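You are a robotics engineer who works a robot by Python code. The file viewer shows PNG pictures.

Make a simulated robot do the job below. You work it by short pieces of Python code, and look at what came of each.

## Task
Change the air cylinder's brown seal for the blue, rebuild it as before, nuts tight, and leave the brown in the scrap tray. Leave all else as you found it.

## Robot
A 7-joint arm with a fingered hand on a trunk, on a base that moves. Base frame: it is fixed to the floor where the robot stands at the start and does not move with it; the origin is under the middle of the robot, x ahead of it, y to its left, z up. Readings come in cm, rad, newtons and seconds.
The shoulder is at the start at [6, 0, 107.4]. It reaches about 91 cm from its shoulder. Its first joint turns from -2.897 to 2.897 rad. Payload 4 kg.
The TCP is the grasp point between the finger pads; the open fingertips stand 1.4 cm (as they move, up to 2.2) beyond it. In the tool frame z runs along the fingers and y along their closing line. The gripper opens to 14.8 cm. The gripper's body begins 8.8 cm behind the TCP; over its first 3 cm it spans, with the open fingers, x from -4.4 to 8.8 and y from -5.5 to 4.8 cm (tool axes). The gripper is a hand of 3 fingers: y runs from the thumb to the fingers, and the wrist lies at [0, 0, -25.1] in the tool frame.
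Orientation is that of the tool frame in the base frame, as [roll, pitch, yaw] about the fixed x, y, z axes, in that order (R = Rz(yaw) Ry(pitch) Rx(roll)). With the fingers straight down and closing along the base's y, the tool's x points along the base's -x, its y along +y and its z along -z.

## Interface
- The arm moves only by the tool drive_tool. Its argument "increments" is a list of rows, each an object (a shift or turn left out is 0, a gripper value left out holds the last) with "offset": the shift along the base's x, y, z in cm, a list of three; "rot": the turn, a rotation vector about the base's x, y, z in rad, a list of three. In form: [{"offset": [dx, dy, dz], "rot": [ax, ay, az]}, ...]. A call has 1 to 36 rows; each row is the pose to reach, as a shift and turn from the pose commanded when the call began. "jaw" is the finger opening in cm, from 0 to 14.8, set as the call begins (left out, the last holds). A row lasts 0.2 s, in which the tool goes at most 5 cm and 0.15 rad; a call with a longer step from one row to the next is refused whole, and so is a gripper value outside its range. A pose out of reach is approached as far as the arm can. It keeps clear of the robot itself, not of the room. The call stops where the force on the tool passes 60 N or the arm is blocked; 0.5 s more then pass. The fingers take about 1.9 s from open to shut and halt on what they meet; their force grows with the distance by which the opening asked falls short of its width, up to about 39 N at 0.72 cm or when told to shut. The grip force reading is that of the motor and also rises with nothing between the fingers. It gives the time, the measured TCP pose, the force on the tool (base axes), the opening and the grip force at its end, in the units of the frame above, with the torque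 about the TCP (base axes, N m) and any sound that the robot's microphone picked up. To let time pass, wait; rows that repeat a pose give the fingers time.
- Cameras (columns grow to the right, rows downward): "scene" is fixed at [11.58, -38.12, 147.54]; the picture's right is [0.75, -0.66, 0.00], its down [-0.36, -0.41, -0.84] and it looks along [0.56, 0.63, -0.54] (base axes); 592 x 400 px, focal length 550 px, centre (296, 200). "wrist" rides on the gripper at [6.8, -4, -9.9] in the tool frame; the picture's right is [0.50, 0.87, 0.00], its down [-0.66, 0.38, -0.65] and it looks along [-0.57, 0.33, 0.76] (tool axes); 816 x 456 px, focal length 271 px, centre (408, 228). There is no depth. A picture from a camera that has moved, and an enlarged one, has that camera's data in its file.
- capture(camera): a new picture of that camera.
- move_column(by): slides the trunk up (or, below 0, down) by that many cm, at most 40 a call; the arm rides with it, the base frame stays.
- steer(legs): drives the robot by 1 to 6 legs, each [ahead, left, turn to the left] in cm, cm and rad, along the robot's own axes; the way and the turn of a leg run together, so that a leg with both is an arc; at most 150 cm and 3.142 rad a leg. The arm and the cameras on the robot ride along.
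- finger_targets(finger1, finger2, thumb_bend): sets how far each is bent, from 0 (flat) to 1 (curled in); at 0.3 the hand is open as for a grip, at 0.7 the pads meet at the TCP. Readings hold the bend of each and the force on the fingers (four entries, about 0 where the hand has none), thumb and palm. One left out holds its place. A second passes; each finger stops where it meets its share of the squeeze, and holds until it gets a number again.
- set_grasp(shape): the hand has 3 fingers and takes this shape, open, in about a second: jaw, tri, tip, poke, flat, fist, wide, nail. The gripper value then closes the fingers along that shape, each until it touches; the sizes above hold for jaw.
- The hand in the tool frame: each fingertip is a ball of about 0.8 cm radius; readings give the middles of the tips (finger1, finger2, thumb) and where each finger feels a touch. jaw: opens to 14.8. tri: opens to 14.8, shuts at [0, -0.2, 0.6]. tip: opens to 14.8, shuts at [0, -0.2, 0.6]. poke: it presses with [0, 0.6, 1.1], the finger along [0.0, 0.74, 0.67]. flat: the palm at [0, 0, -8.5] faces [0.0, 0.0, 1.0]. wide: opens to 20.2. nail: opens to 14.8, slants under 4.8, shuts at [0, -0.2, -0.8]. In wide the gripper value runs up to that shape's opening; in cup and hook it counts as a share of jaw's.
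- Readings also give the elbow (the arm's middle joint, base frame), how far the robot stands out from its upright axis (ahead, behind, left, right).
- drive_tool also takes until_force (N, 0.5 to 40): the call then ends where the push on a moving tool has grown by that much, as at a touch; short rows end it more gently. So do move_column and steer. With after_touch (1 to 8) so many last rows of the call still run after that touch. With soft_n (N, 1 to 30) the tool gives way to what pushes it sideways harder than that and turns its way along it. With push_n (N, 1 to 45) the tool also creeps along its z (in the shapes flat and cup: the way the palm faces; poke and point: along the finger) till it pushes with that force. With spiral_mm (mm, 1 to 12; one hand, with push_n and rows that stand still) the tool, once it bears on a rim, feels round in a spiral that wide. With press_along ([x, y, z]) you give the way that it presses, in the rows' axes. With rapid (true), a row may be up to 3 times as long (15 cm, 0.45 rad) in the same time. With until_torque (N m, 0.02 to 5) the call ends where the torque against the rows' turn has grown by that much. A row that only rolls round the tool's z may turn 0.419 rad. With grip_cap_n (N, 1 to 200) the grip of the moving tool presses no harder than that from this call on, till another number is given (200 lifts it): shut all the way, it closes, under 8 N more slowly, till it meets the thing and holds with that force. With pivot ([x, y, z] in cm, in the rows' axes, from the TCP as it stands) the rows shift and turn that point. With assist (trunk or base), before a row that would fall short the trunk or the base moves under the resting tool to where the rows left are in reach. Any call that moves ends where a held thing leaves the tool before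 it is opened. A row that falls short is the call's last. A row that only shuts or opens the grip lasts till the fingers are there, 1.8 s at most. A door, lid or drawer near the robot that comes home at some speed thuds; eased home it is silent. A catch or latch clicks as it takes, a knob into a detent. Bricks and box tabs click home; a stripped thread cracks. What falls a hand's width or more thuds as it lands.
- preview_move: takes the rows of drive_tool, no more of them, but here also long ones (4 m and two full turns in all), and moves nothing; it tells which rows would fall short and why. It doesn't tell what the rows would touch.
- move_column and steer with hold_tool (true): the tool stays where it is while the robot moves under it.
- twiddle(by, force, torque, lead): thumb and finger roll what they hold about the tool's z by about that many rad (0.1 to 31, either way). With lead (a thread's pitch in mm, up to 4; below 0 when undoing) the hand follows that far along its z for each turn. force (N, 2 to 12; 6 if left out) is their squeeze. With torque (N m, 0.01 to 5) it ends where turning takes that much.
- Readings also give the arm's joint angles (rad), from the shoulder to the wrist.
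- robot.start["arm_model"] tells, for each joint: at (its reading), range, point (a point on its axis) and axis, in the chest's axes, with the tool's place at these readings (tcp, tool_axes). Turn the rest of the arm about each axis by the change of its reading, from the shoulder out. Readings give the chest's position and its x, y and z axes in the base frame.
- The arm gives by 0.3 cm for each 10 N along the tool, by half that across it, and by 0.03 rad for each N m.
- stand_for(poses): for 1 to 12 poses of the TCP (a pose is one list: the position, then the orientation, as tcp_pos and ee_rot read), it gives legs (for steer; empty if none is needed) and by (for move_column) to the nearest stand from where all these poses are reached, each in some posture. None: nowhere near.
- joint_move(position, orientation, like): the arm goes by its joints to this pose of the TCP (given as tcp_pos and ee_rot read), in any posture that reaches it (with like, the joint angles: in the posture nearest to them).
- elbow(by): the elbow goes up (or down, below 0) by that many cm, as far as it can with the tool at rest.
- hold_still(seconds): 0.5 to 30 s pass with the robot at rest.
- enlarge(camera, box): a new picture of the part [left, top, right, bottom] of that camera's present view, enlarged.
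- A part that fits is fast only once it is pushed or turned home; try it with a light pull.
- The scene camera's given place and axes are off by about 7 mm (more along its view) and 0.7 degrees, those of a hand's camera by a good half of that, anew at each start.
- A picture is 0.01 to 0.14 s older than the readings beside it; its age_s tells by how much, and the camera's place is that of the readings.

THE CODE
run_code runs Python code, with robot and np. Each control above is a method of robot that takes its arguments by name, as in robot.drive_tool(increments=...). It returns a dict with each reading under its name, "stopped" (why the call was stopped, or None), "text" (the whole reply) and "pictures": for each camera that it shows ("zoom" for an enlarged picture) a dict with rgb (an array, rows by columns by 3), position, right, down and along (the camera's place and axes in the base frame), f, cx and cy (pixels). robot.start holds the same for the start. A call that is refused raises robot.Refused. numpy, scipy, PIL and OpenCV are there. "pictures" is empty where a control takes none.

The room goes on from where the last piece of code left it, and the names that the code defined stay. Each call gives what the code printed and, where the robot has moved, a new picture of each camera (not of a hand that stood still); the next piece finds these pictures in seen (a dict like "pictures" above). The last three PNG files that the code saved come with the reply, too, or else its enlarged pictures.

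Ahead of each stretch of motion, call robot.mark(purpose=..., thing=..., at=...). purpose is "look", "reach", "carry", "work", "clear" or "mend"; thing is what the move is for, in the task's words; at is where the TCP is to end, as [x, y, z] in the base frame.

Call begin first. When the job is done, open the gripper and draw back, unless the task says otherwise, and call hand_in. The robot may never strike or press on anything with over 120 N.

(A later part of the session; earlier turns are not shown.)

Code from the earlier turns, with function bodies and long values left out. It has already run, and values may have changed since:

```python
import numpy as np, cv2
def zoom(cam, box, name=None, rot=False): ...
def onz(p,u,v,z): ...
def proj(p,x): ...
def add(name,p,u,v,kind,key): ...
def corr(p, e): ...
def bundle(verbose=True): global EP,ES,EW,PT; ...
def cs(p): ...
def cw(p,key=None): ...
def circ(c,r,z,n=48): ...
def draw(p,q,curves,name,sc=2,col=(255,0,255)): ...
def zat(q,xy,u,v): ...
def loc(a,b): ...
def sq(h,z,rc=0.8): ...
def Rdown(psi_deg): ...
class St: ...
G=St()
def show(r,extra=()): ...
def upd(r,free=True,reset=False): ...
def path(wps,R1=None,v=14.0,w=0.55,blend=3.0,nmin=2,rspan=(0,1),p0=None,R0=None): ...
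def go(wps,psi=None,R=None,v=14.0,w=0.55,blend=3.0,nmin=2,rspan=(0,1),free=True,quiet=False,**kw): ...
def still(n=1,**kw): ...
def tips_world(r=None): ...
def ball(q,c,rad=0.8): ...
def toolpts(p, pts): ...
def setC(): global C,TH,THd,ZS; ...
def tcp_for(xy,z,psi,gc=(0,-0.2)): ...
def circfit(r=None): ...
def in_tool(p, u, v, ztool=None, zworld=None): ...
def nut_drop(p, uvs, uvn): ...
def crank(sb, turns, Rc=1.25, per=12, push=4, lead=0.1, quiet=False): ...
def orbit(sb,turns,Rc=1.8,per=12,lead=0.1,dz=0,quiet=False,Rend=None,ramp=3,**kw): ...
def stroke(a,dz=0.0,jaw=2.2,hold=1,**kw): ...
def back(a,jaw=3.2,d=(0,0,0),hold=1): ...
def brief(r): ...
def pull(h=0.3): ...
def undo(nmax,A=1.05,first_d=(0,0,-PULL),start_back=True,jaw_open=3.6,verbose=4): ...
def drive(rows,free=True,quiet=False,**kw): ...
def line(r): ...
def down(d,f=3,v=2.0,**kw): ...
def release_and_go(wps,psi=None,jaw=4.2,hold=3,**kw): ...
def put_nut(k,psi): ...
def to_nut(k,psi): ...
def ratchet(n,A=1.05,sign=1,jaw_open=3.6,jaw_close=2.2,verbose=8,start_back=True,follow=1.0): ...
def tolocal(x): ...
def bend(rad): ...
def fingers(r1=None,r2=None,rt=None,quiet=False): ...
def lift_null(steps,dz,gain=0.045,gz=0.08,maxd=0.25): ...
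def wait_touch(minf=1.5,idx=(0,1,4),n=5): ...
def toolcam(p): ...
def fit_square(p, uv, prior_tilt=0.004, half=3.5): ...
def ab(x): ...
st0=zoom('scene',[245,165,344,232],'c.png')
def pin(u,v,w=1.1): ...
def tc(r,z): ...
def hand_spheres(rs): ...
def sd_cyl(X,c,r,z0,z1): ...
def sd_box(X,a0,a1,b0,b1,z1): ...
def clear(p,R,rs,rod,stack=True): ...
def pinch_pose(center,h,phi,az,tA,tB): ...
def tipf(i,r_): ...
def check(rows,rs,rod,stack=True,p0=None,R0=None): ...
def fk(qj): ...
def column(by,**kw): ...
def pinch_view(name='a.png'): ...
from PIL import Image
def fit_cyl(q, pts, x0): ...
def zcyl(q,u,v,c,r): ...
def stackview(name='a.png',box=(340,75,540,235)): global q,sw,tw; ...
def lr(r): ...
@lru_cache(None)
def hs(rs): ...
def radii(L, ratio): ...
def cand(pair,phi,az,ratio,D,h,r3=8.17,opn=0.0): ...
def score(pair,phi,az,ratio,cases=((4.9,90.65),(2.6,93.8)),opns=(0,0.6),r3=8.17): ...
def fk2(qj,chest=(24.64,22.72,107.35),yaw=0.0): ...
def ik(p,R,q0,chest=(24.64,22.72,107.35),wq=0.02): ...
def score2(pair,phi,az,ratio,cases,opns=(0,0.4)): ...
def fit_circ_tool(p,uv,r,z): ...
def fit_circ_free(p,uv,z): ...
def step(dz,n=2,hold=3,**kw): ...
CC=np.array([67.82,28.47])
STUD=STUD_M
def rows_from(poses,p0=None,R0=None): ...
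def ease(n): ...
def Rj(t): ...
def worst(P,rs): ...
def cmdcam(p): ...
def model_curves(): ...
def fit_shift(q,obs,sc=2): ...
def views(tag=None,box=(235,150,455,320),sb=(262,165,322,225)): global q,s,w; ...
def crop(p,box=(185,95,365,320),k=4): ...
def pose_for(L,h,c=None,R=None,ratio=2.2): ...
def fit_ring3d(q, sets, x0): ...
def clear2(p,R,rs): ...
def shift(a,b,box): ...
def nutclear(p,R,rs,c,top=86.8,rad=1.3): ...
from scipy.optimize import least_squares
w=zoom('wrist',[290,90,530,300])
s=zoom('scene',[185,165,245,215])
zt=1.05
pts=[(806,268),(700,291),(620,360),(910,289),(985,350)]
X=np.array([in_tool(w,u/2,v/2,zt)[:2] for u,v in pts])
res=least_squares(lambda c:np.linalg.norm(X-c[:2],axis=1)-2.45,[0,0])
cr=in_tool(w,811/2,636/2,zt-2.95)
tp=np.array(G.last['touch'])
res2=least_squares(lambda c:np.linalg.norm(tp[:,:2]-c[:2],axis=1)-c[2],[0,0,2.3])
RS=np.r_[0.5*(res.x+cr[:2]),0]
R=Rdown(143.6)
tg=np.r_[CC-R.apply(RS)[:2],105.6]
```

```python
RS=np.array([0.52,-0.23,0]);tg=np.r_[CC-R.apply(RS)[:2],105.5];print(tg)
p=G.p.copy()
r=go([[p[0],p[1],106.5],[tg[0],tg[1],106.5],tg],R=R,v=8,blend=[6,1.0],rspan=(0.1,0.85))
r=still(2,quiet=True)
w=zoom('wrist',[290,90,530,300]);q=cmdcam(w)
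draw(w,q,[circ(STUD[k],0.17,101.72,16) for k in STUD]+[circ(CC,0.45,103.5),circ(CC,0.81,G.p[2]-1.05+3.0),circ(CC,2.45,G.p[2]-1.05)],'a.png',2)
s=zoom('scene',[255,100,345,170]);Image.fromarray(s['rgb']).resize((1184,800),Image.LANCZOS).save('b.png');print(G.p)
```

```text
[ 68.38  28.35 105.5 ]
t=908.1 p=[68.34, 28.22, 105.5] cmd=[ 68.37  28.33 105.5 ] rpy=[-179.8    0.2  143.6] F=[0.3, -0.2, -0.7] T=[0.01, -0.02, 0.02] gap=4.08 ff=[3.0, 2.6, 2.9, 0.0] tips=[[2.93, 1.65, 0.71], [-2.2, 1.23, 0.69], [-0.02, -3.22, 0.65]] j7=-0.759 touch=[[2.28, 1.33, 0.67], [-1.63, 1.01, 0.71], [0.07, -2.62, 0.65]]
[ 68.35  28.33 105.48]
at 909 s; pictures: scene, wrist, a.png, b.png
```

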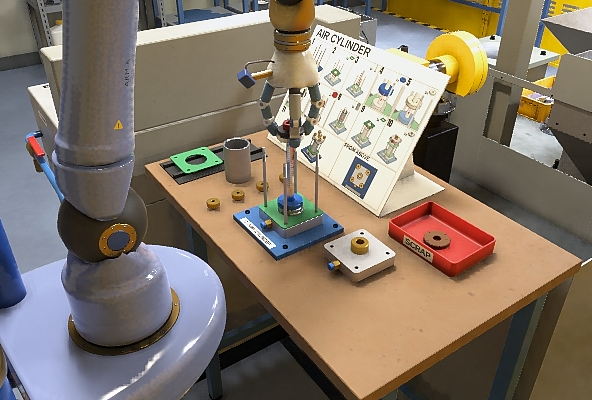

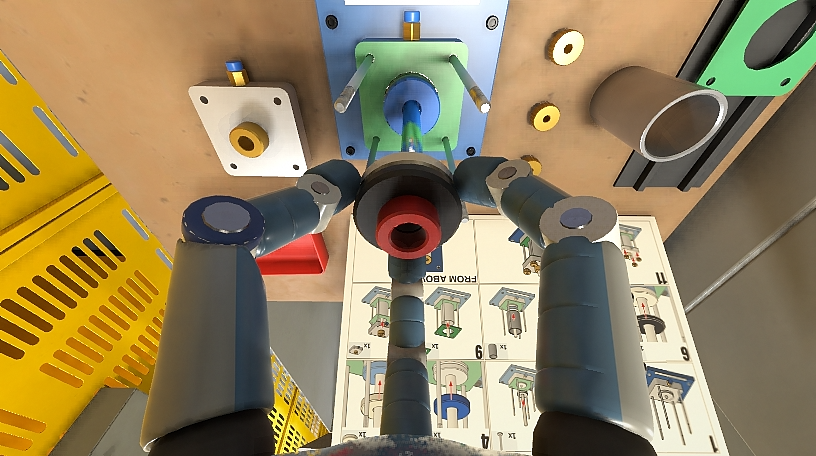

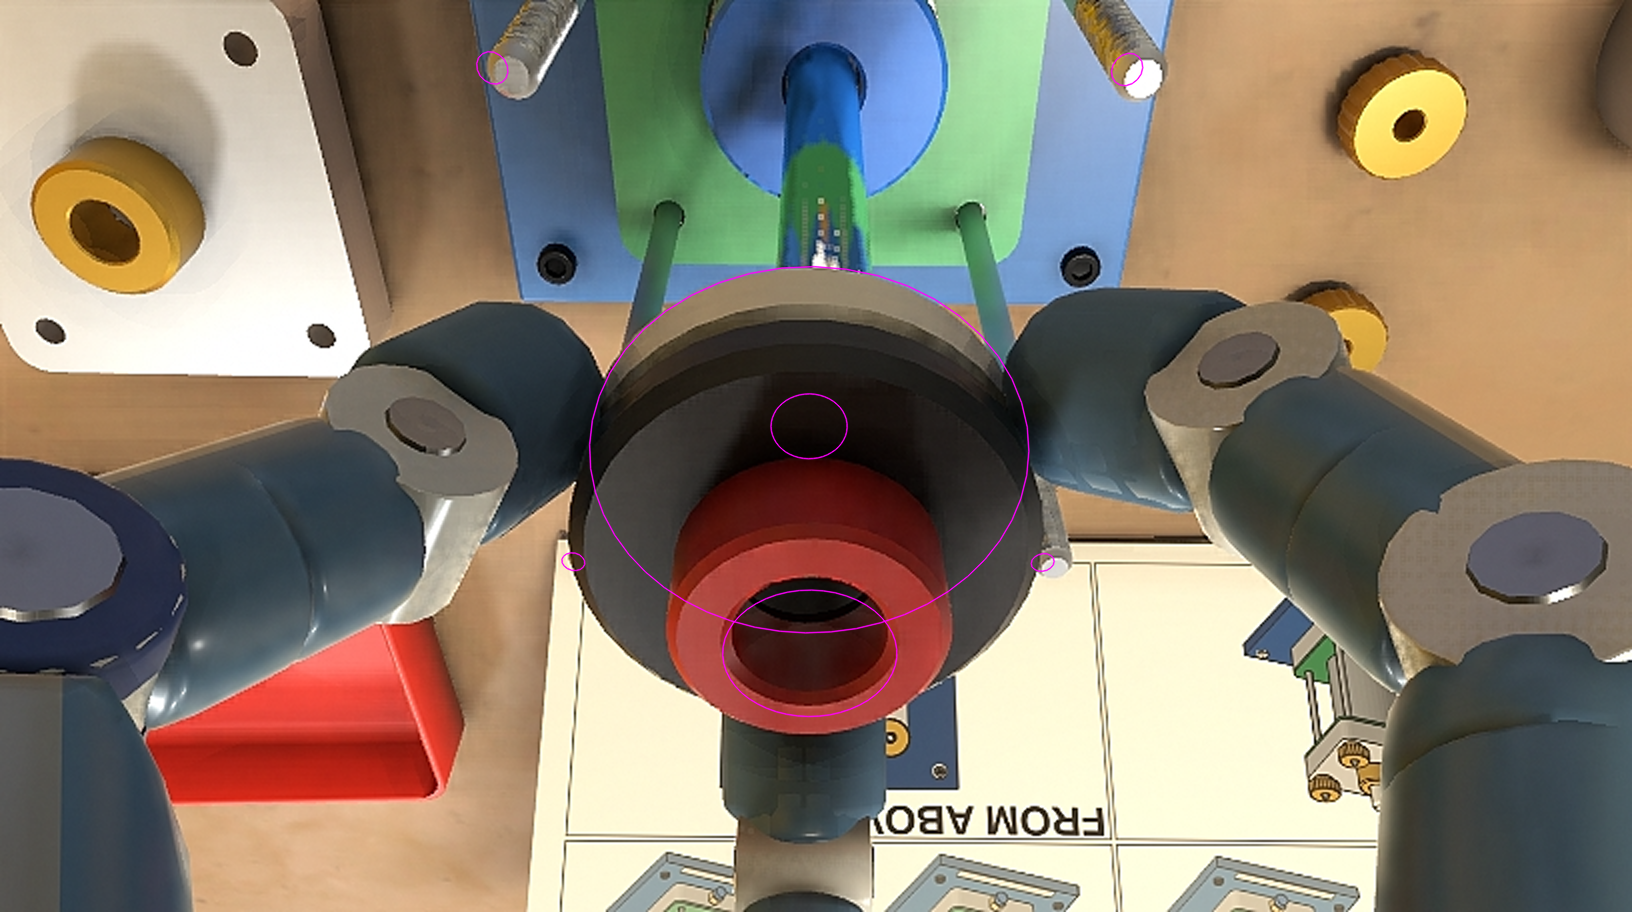

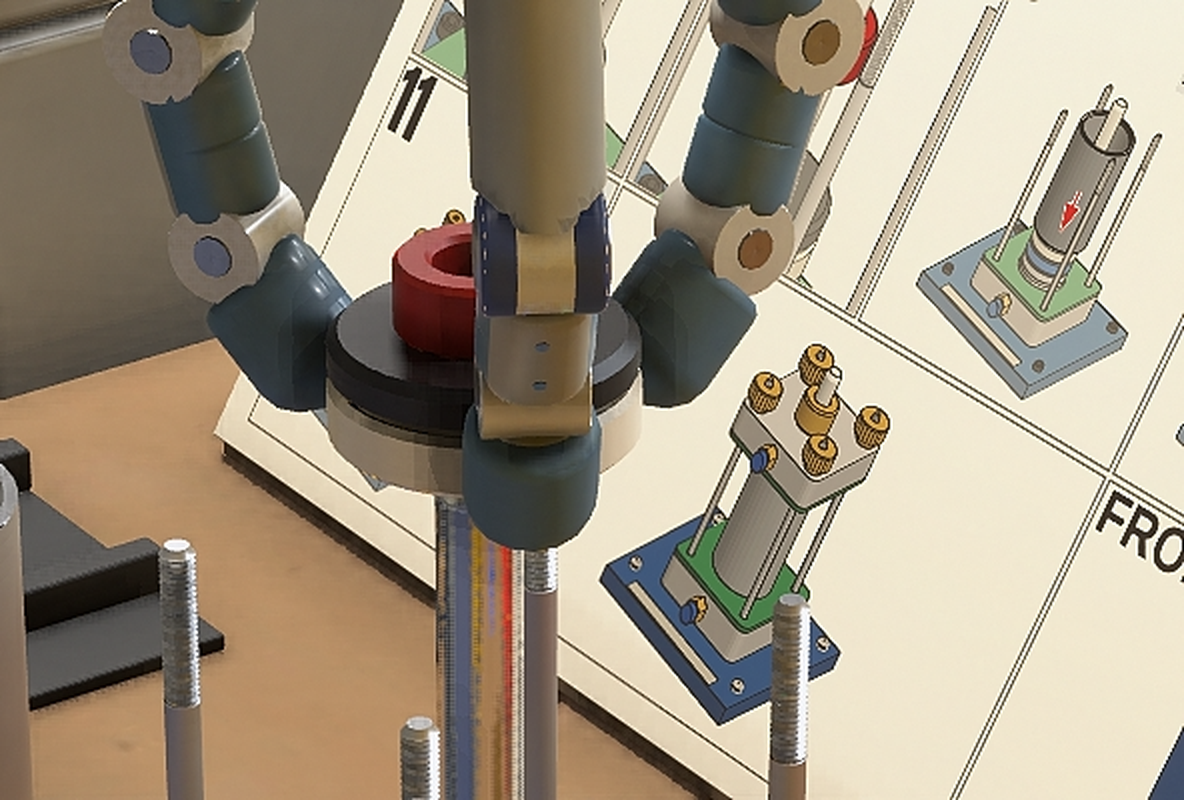

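```python
obs={'F':(510,77),'L':(1141,78),'B':(1055,566)}
D=np.array([onz(q,u/2,v/2,101.72)[:2]-STUD[k] for k,(u,v) in obs.items()]);print(D,D.mean(0))
dd=D.mean(0)
G.p[:2]-=dd   # true place of the hand in the cylinder's frame
d=tg[:2]-G.p[:2];print(d)
n=9
rows=[dict(offset=[float(d[0]*min(1,(i+1)/1.5)),float(d[1]*min(1,(i+1)/1.5)),float(-[0.05,0.3,0.6,0.95,1.3,1.7,2.1,2.5,2.9][i])]) for i in range(n)]
r=drive(rows,until_force=2.0,free=False)
w=zoom('wrist',[290,90,530,300]);q=cmdcam(w)
draw(w,q,[circ(STUD[k],0.17,101.72,16) for k in STUD]+[circ(CC,0.45,103.5)],'a.png',2)
s=zoom('scene',[255,100,345,170]);Image.fromarray(s['rgb']).resize((1184,800),Image.LANCZOS).save('b.png');print(G.p)
```

```text
[[0.12 0.17]
 [0.11 0.16]
 [0.1  0.19]] [0.11 0.18]
[0.13 0.19]
t=910.8 p=[68.43, 28.65, 102.61] cmd=[ 68.38  28.35 102.58] rpy=[179.7   0.3 143.7] F=[-0.2, -0.6, -0.9] T=[-0.01, -0.03, 0.0] gap=4.08 ff=[3.0, 2.2, 3.0, 0.1] tips=[[2.93, 1.65, 0.71], [-2.11, 1.29, 0.7], [-0.02, -3.22, 0.65]] j7=-0.747 touch=[[2.31, 1.25, 0.73], [-1.66, 0.93, 0.68], [0.0, -2.6, 0.82]]
[ 68.38  28.35 102.58]
at 911 s; pictures: scene, wrist, a.png, b.png
```

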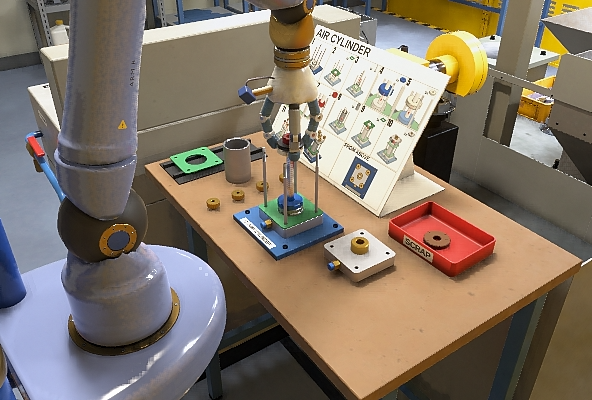

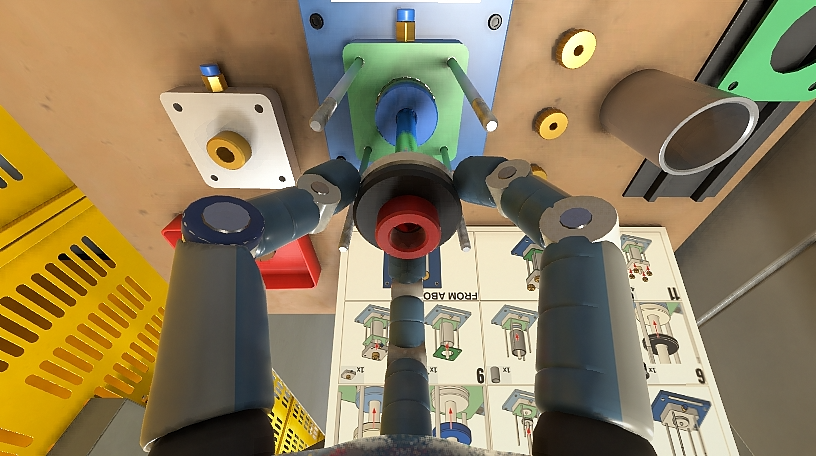

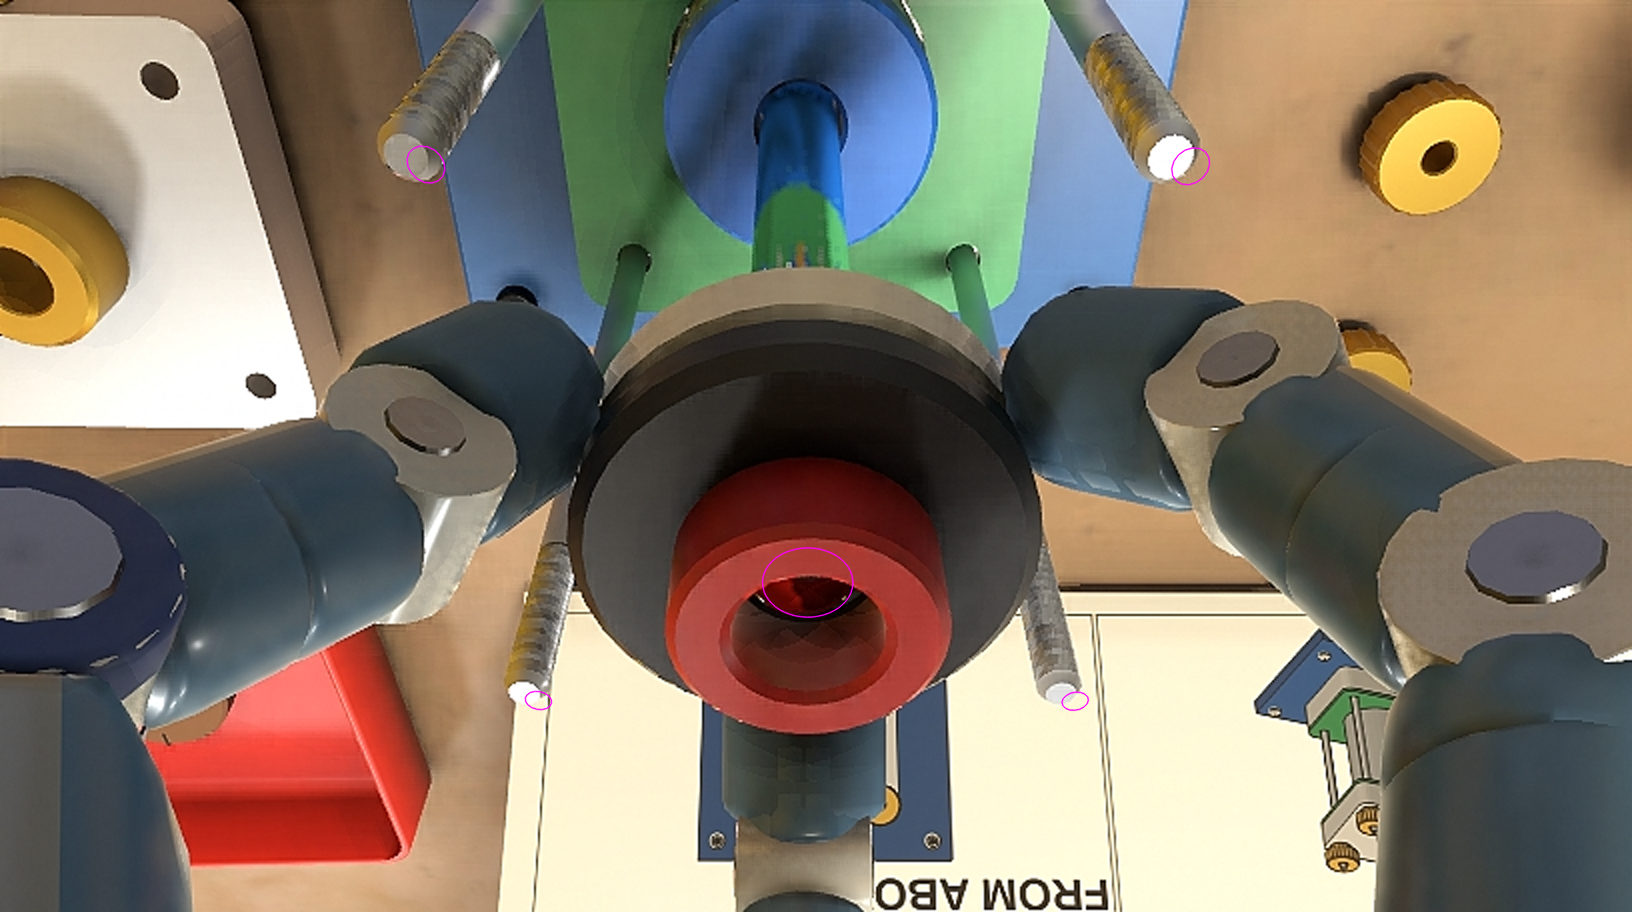

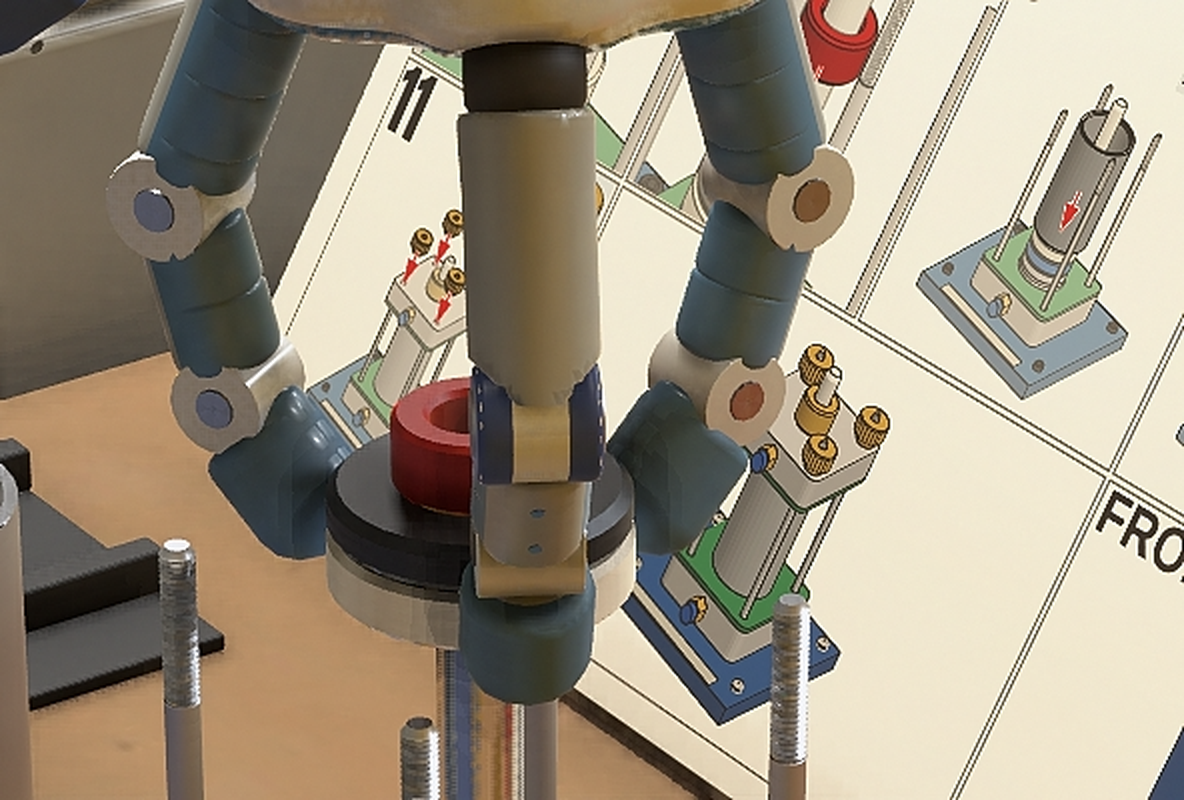

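```python
rows=[dict(offset=[-0.05*min(1,(i+1)/2),-0.08*min(1,(i+1)/2),-0.4*(i+1)]) for i in range(7)]
r=drive(rows,until_force=2.0,free=False)
w=zoom('wrist',[290,90,530,300]);q=cmdcam(w)
draw(w,q,[circ(STUD[k],0.17,101.72,16) for k in STUD]+[circ(CC,0.45,103.5)],'a.png',2)
s=zoom('scene',[255,115,345,185]);Image.fromarray(s['rgb']).resize((1184,800),Image.LANCZOS).save('b.png');print(G.p)
```

```text
t=912.7 p=[68.27, 28.56, 99.72] cmd=[68.33 28.27 99.78] rpy=[179.7   0.3 143.7] F=[-0.2, -0.6, -1.4] T=[-0.01, -0.03, 0.02] gap=4.08 ff=[3.2, 2.3, 3.1, 0.0] tips=[[2.93, 1.65, 0.71], [-2.11, 1.29, 0.7], [-0.02, -3.22, 0.65]] j7=-0.74 touch=[[2.33, 1.31, 0.72], [-1.71, 0.91, 0.75], [-0.01, -2.66, 0.71]]
[68.33 28.27 99.78]
at 913 s; pictures: scene, wrist, a.png, b.png
```

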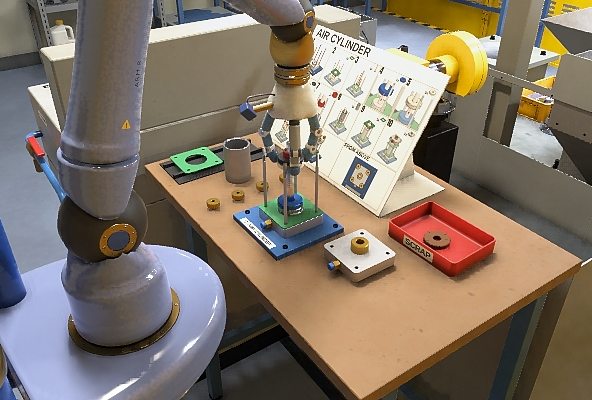

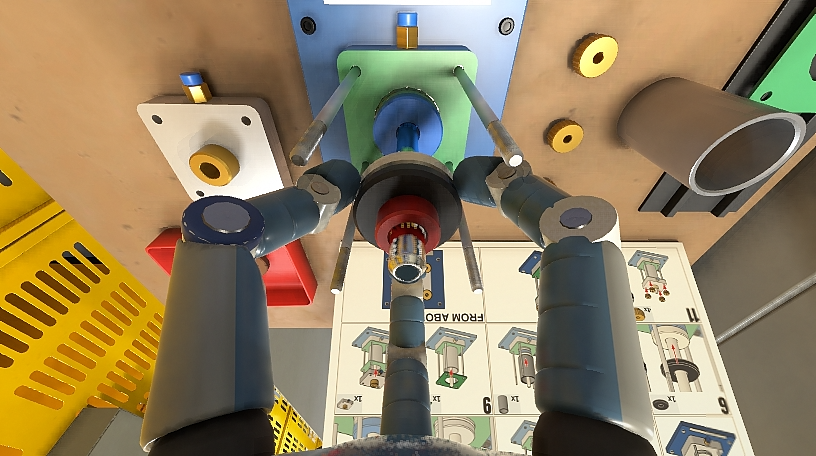

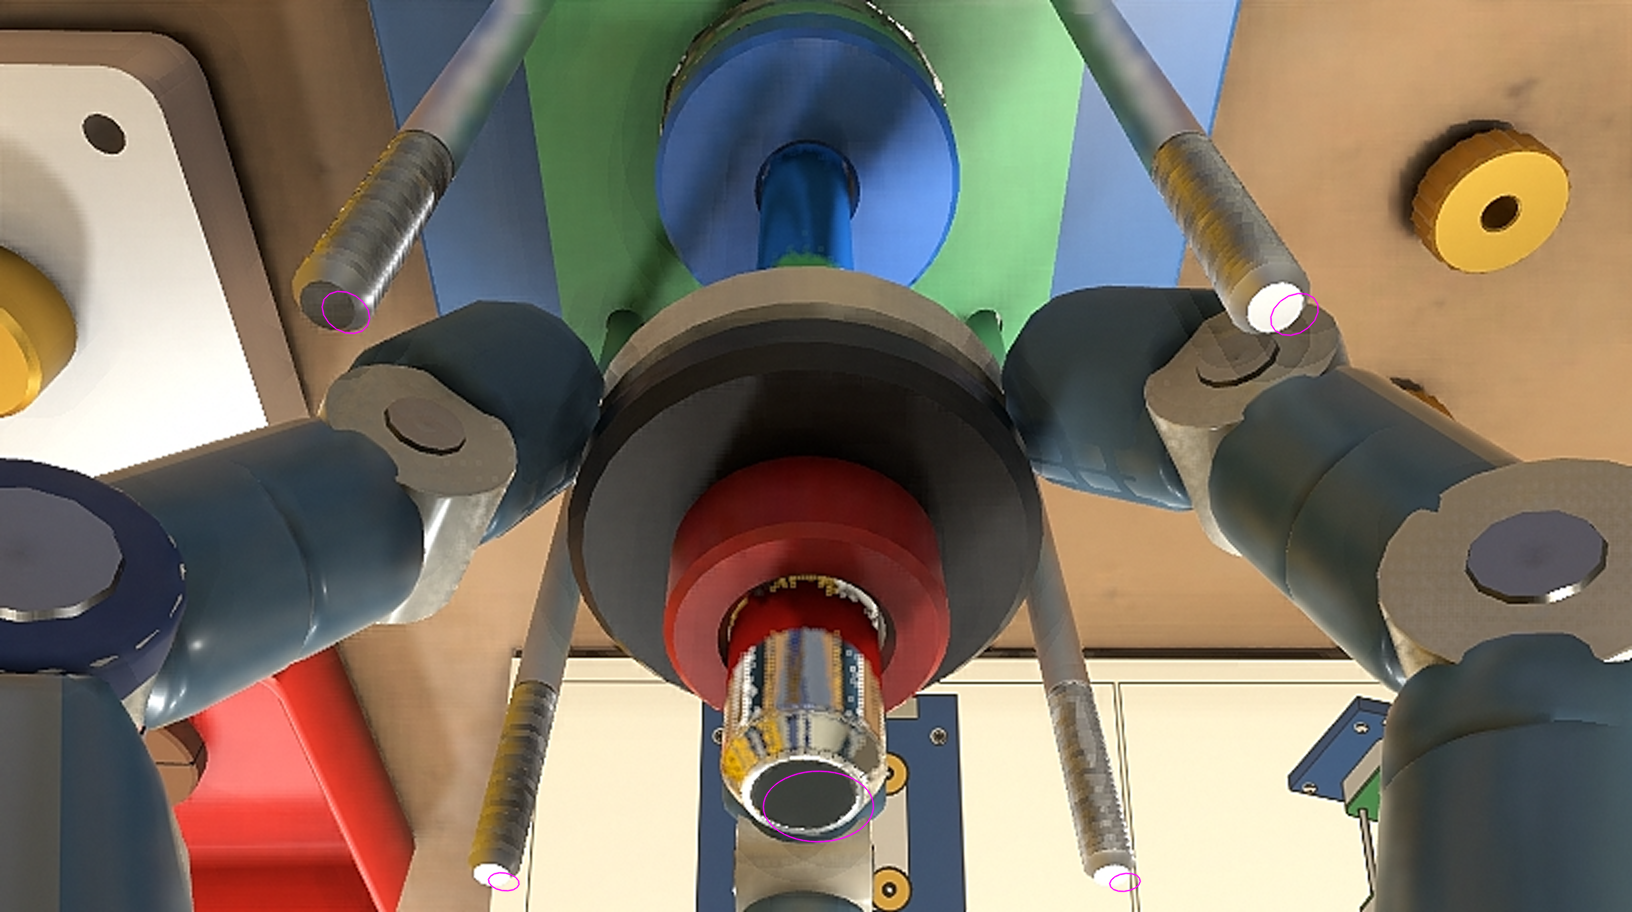

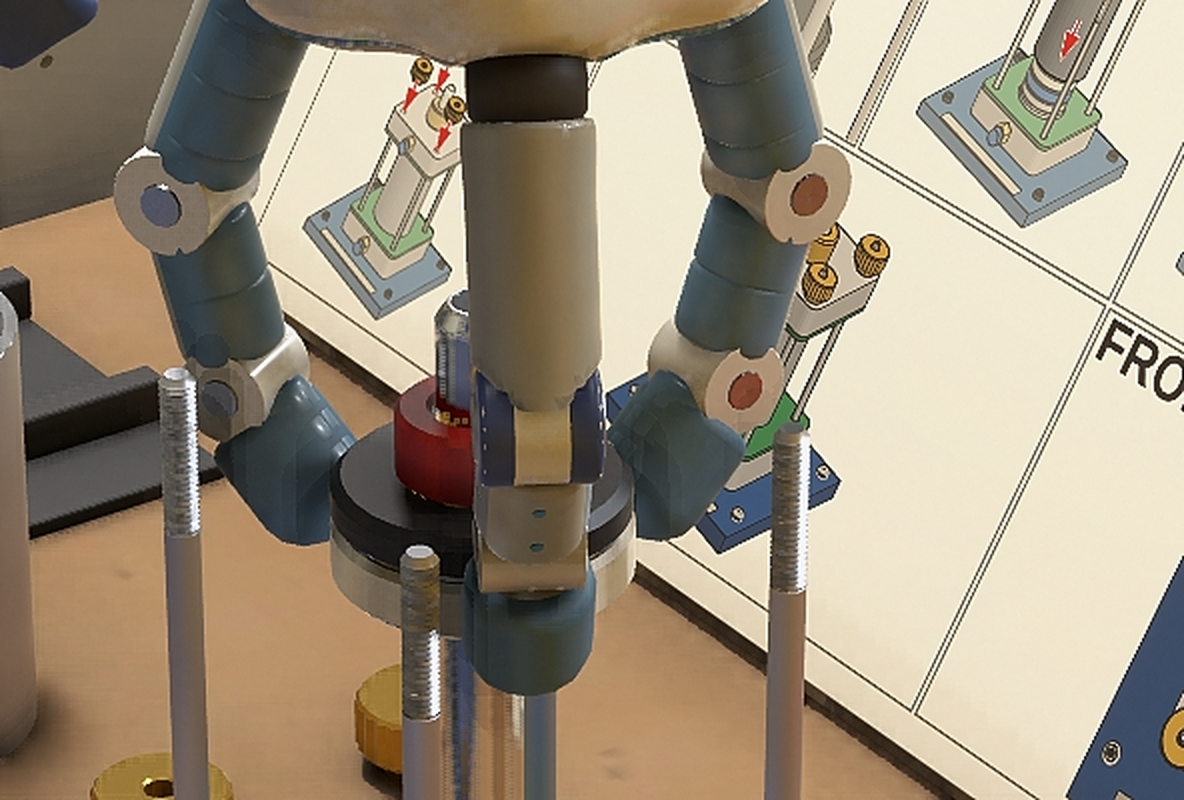

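```python
r=down(G.p[2]-95.4,3.0,v=2.5,free=False)
if not r['stopped']:
    robot.mark(purpose='clear',thing='cream ring',at=[float(G.p[0]),float(G.p[1]),95.4])
    r=fingers(3.65,2.9,3.7)
    print(r['text'])
w=zoom('wrist',[290,90,530,300]);q=cmdcam(w)
draw(w,q,[circ(STUD[k],0.17,101.72,16) for k in STUD]+[circ(CC,1.3,94.25)],'a.png',2)
s=zoom('scene',[262,165,327,232]);Image.fromarray(s['rgb']).resize((1184,800),Image.LANCZOS).save('b.png');print(G.p)
Image.fromarray(st0['rgb']).resize((1184,800),Image.LANCZOS).save('c.png')
```

```text
t=915.0 p=[68.53, 28.34, 95.51] cmd=[68.33 28.27 95.4 ] rpy=[179.7   0.3 143.7] F=[-0.1, 0.4, -0.9] T=[0.01, -0.01, -0.01] gap=4.08 ff=[3.5, 2.3, 2.9, 0.0] tips=[[2.93, 1.65, 0.71], [-2.11, 1.29, 0.7], [-0.02, -3.22, 0.65]] j7=-0.721 touch=[[2.35, 1.28, 0.74], [-1.6, 0.97, 0.7], [-0.09, -2.62, 0.68]]
t=916.0 p=[68.52, 28.36, 95.5] cmd=[68.33 28.27 95.4 ] rpy=[179.7   0.3 143.7] F=[-0.3, -0.3, -0.2] T=[-0.03, -0.01, 0.04] gap=5.0 ff=[0.0, 0.0, 0.1, 0.0] tips=[[3.31, 1.84, 0.59], [-2.6, 1.52, 0.6], [-0.05, -3.79, 0.57]] j7=-0.719 mean force=[-0.14, 0.12, -0.17] 0.0 [0.54, 0.58, 0.54]
time: 916.0
tcp_pos: [68.52, 28.36, 95.5]
ee_rot: [3.136, 0.005, 2.508]
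ft_force: [-0.3, -0.3, -0.2]
mean force: [-0.14, 0.12, -0.17]
torque: [-0.03, -0.01, 0.04]
finger_gap: 5.0
finger_force: 0.0
shape: fingers
bend: [0.54, 0.58, 0.54]
finger forces: [0.0, 0.0, 0.0, 0.1, 0.1, 0.0]
fingertips: [[3.31, 1.84, 0.59], [-2.6, 1.52, 0.6], [-0.05, -3.79, 0.57]]
joint angles: [0.066, 0.227, 0.25, 2.042, -0.073, 0.874, -0.719]
elbow: [41.46, 22.67, 138.12]
trunk travel left (down, up): [-49.8, 9.2]
robot x, y, heading: [24.73, 22.63, -0.002]
stands out: [50.8, 30.8, 32.9, 28.8]
chest position: [24.5, 22.61, 106.32]
chest axes: [[1.0, -0.0057, -0.0001], [0.0057, 1.0, -0.0001], [0.0001, 0.0001, 1.0]]
[68.33 28.27 95.4 ]
at 916 s; pictures: scene, wrist, a.png, b.png, c.png
```

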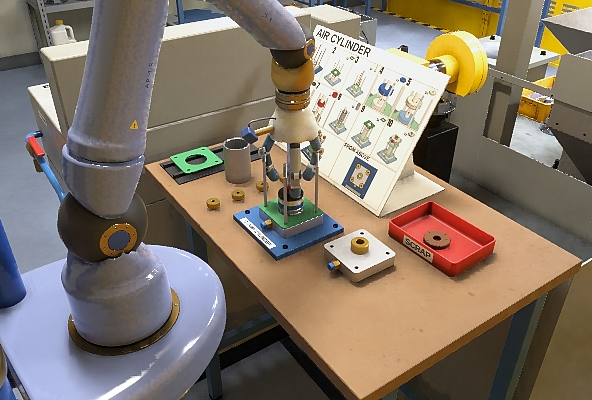

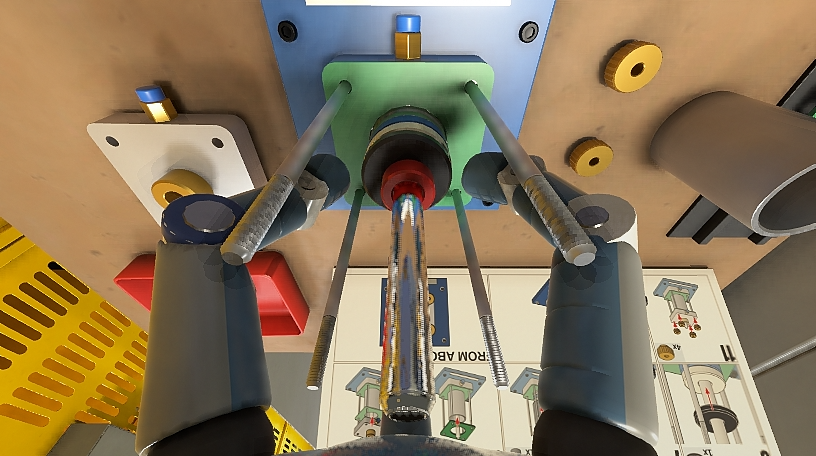

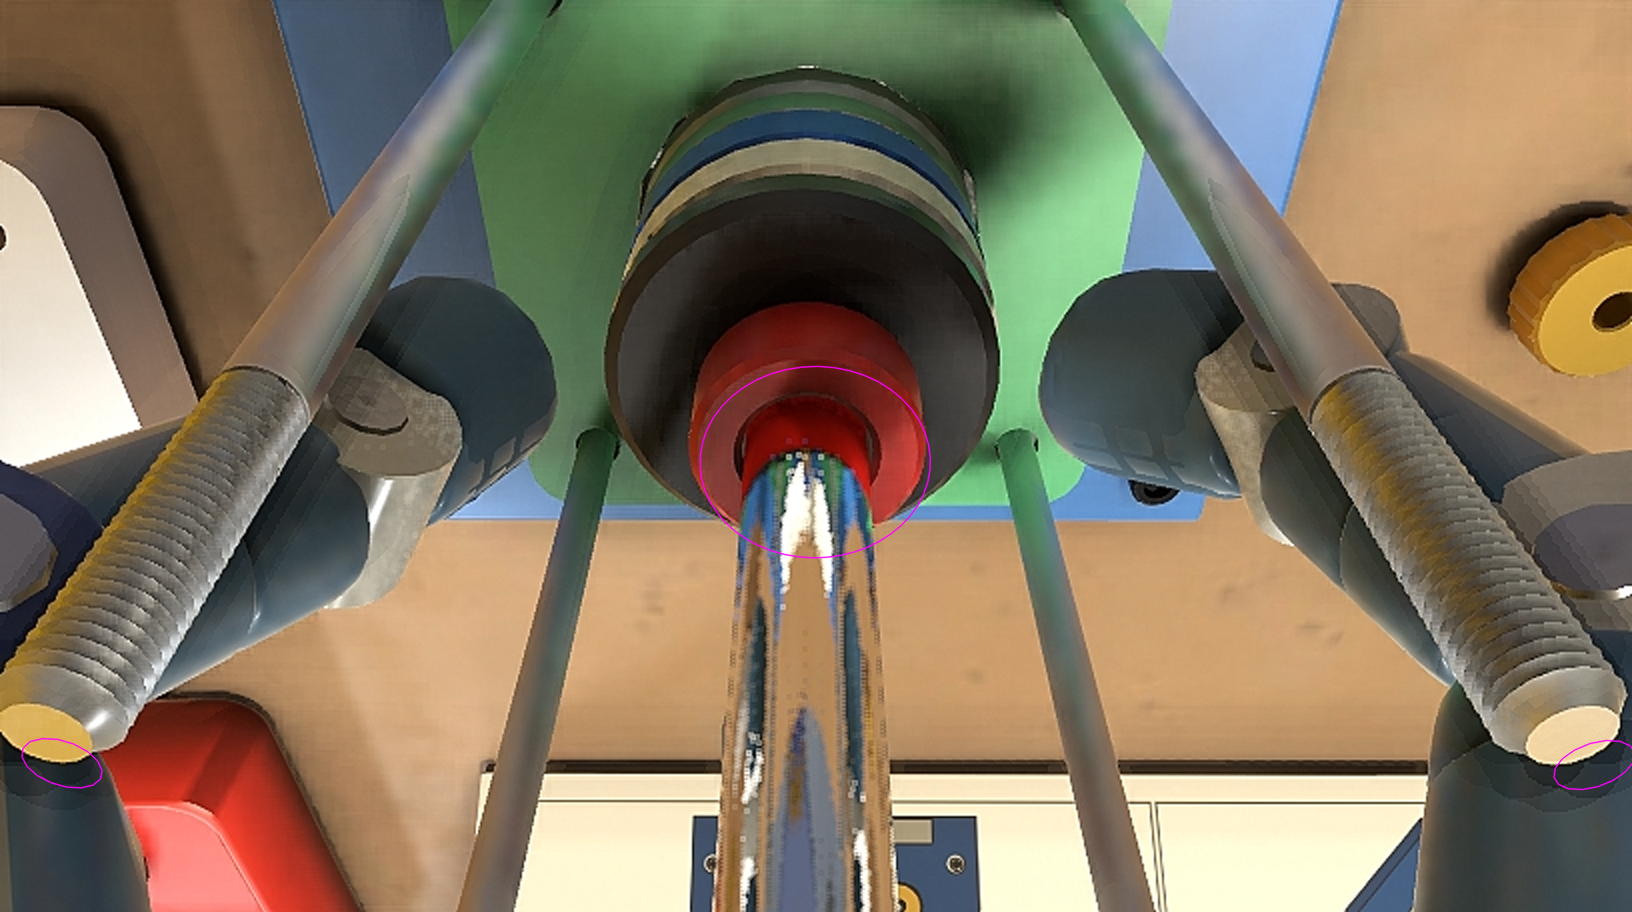

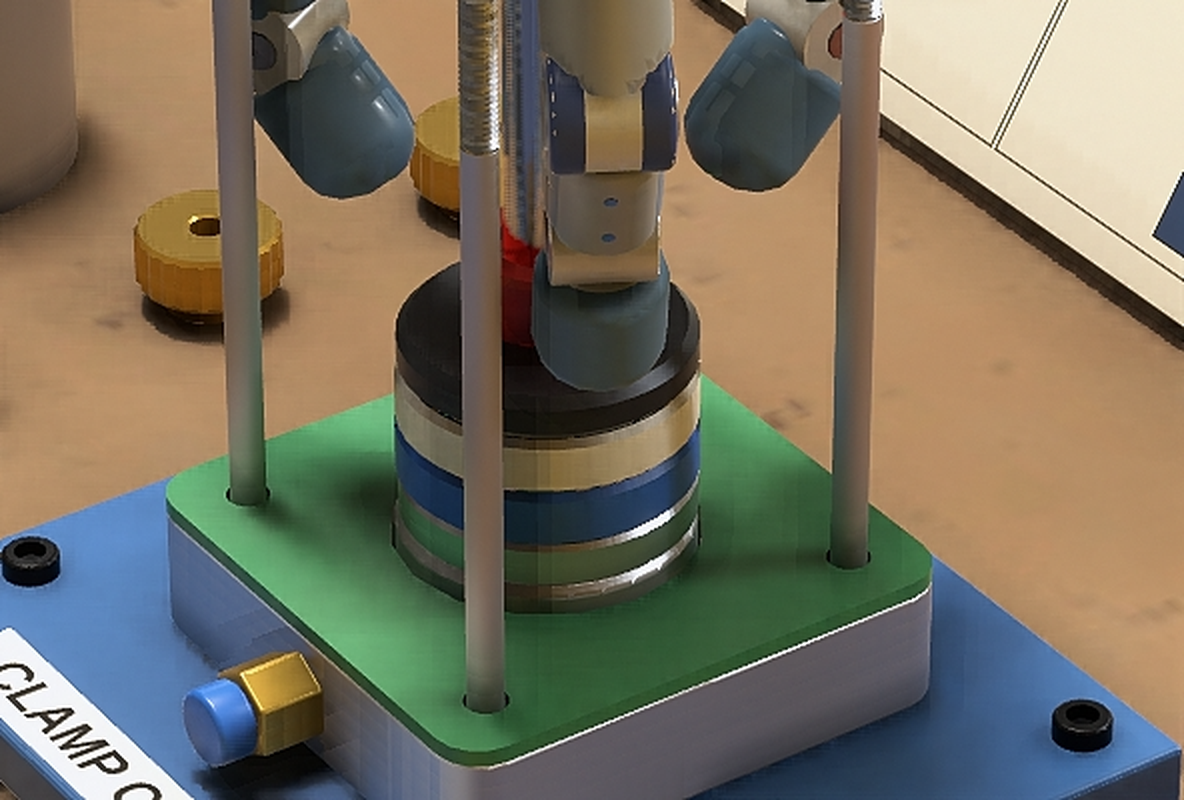

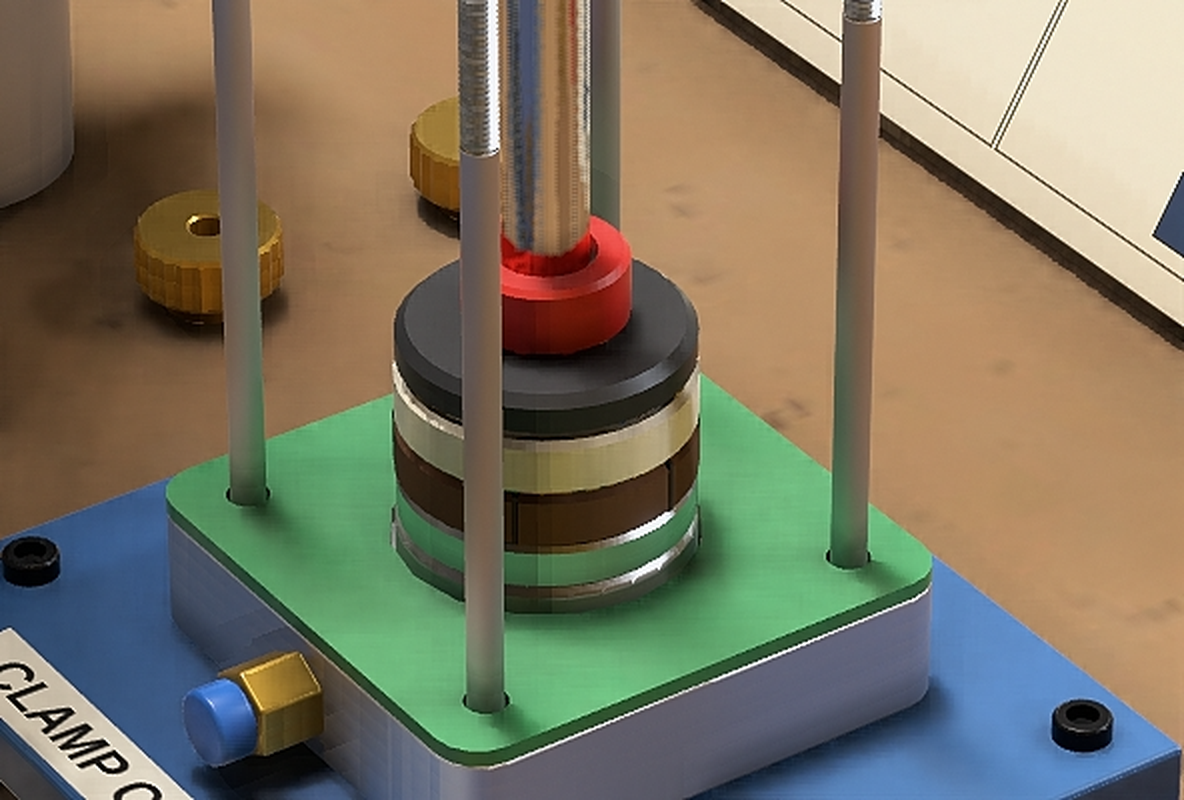

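```python
robot.mark(purpose='work',thing='red sleeve',at=[float(G.p[0]),float(G.p[1]),95.3])
print({k:v for k,v in clear2(np.array([68.38,28.38,95.4]),G.R,(1.72,1.05,1.72)).items() if v[0]<2})
r=drive([dict(offset=[-0.03,0,0.45]),dict(offset=[-0.05,0,0.85])],free=False,grip_cap_n=30)
r=fingers(1.8,1.05,1.75)
w=zoom('wrist',[290,90,530,300]);q=cmdcam(w)
draw(w,q,[],'a.png',2)
s=zoom('scene',[262,165,327,232]);Image.fromarray(s['rgb']).resize((1184,800),Image.LANCZOS).save('b.png');print(G.p)
```

```text
{'rod': (-0.01, 'f0l2'), 'ties': (0.31, 'f0l0')}
t=916.6 p=[68.4, 28.49, 96.36] cmd=[68.28 28.27 96.25] rpy=[179.7   0.3 143.7] F=[0.5, 0.1, 0.1] T=[0.04, -0.04, -0.02] gap=4.97 ff=[0.0, 0.0, 0.1, 0.0] tips=[[3.31, 1.84, 0.59], [-2.6, 1.52, 0.6], [0.0, -3.65, 0.62]] j7=-0.724
t=917.5 p=[68.4, 28.5, 96.34] cmd=[68.28 28.27 96.25] rpy=[179.7   0.3 143.7] F=[0.2, 0.1, 0.4] T=[0.01, 0.02, -0.01] gap=1.9 ff=[0.1, 0.0, 0.0, 0.0] tips=[[1.72, 0.98, 0.61], [-1.08, 0.55, 0.65], [0.05, -2.01, 0.62]] j7=-0.724 mean force=[-0.17, -0.31, -0.19] 0.1 [0.64, 0.68, 0.64]
[68.28 28.27 96.25]
at 918 s; pictures: scene, wrist, a.png, b.png
```

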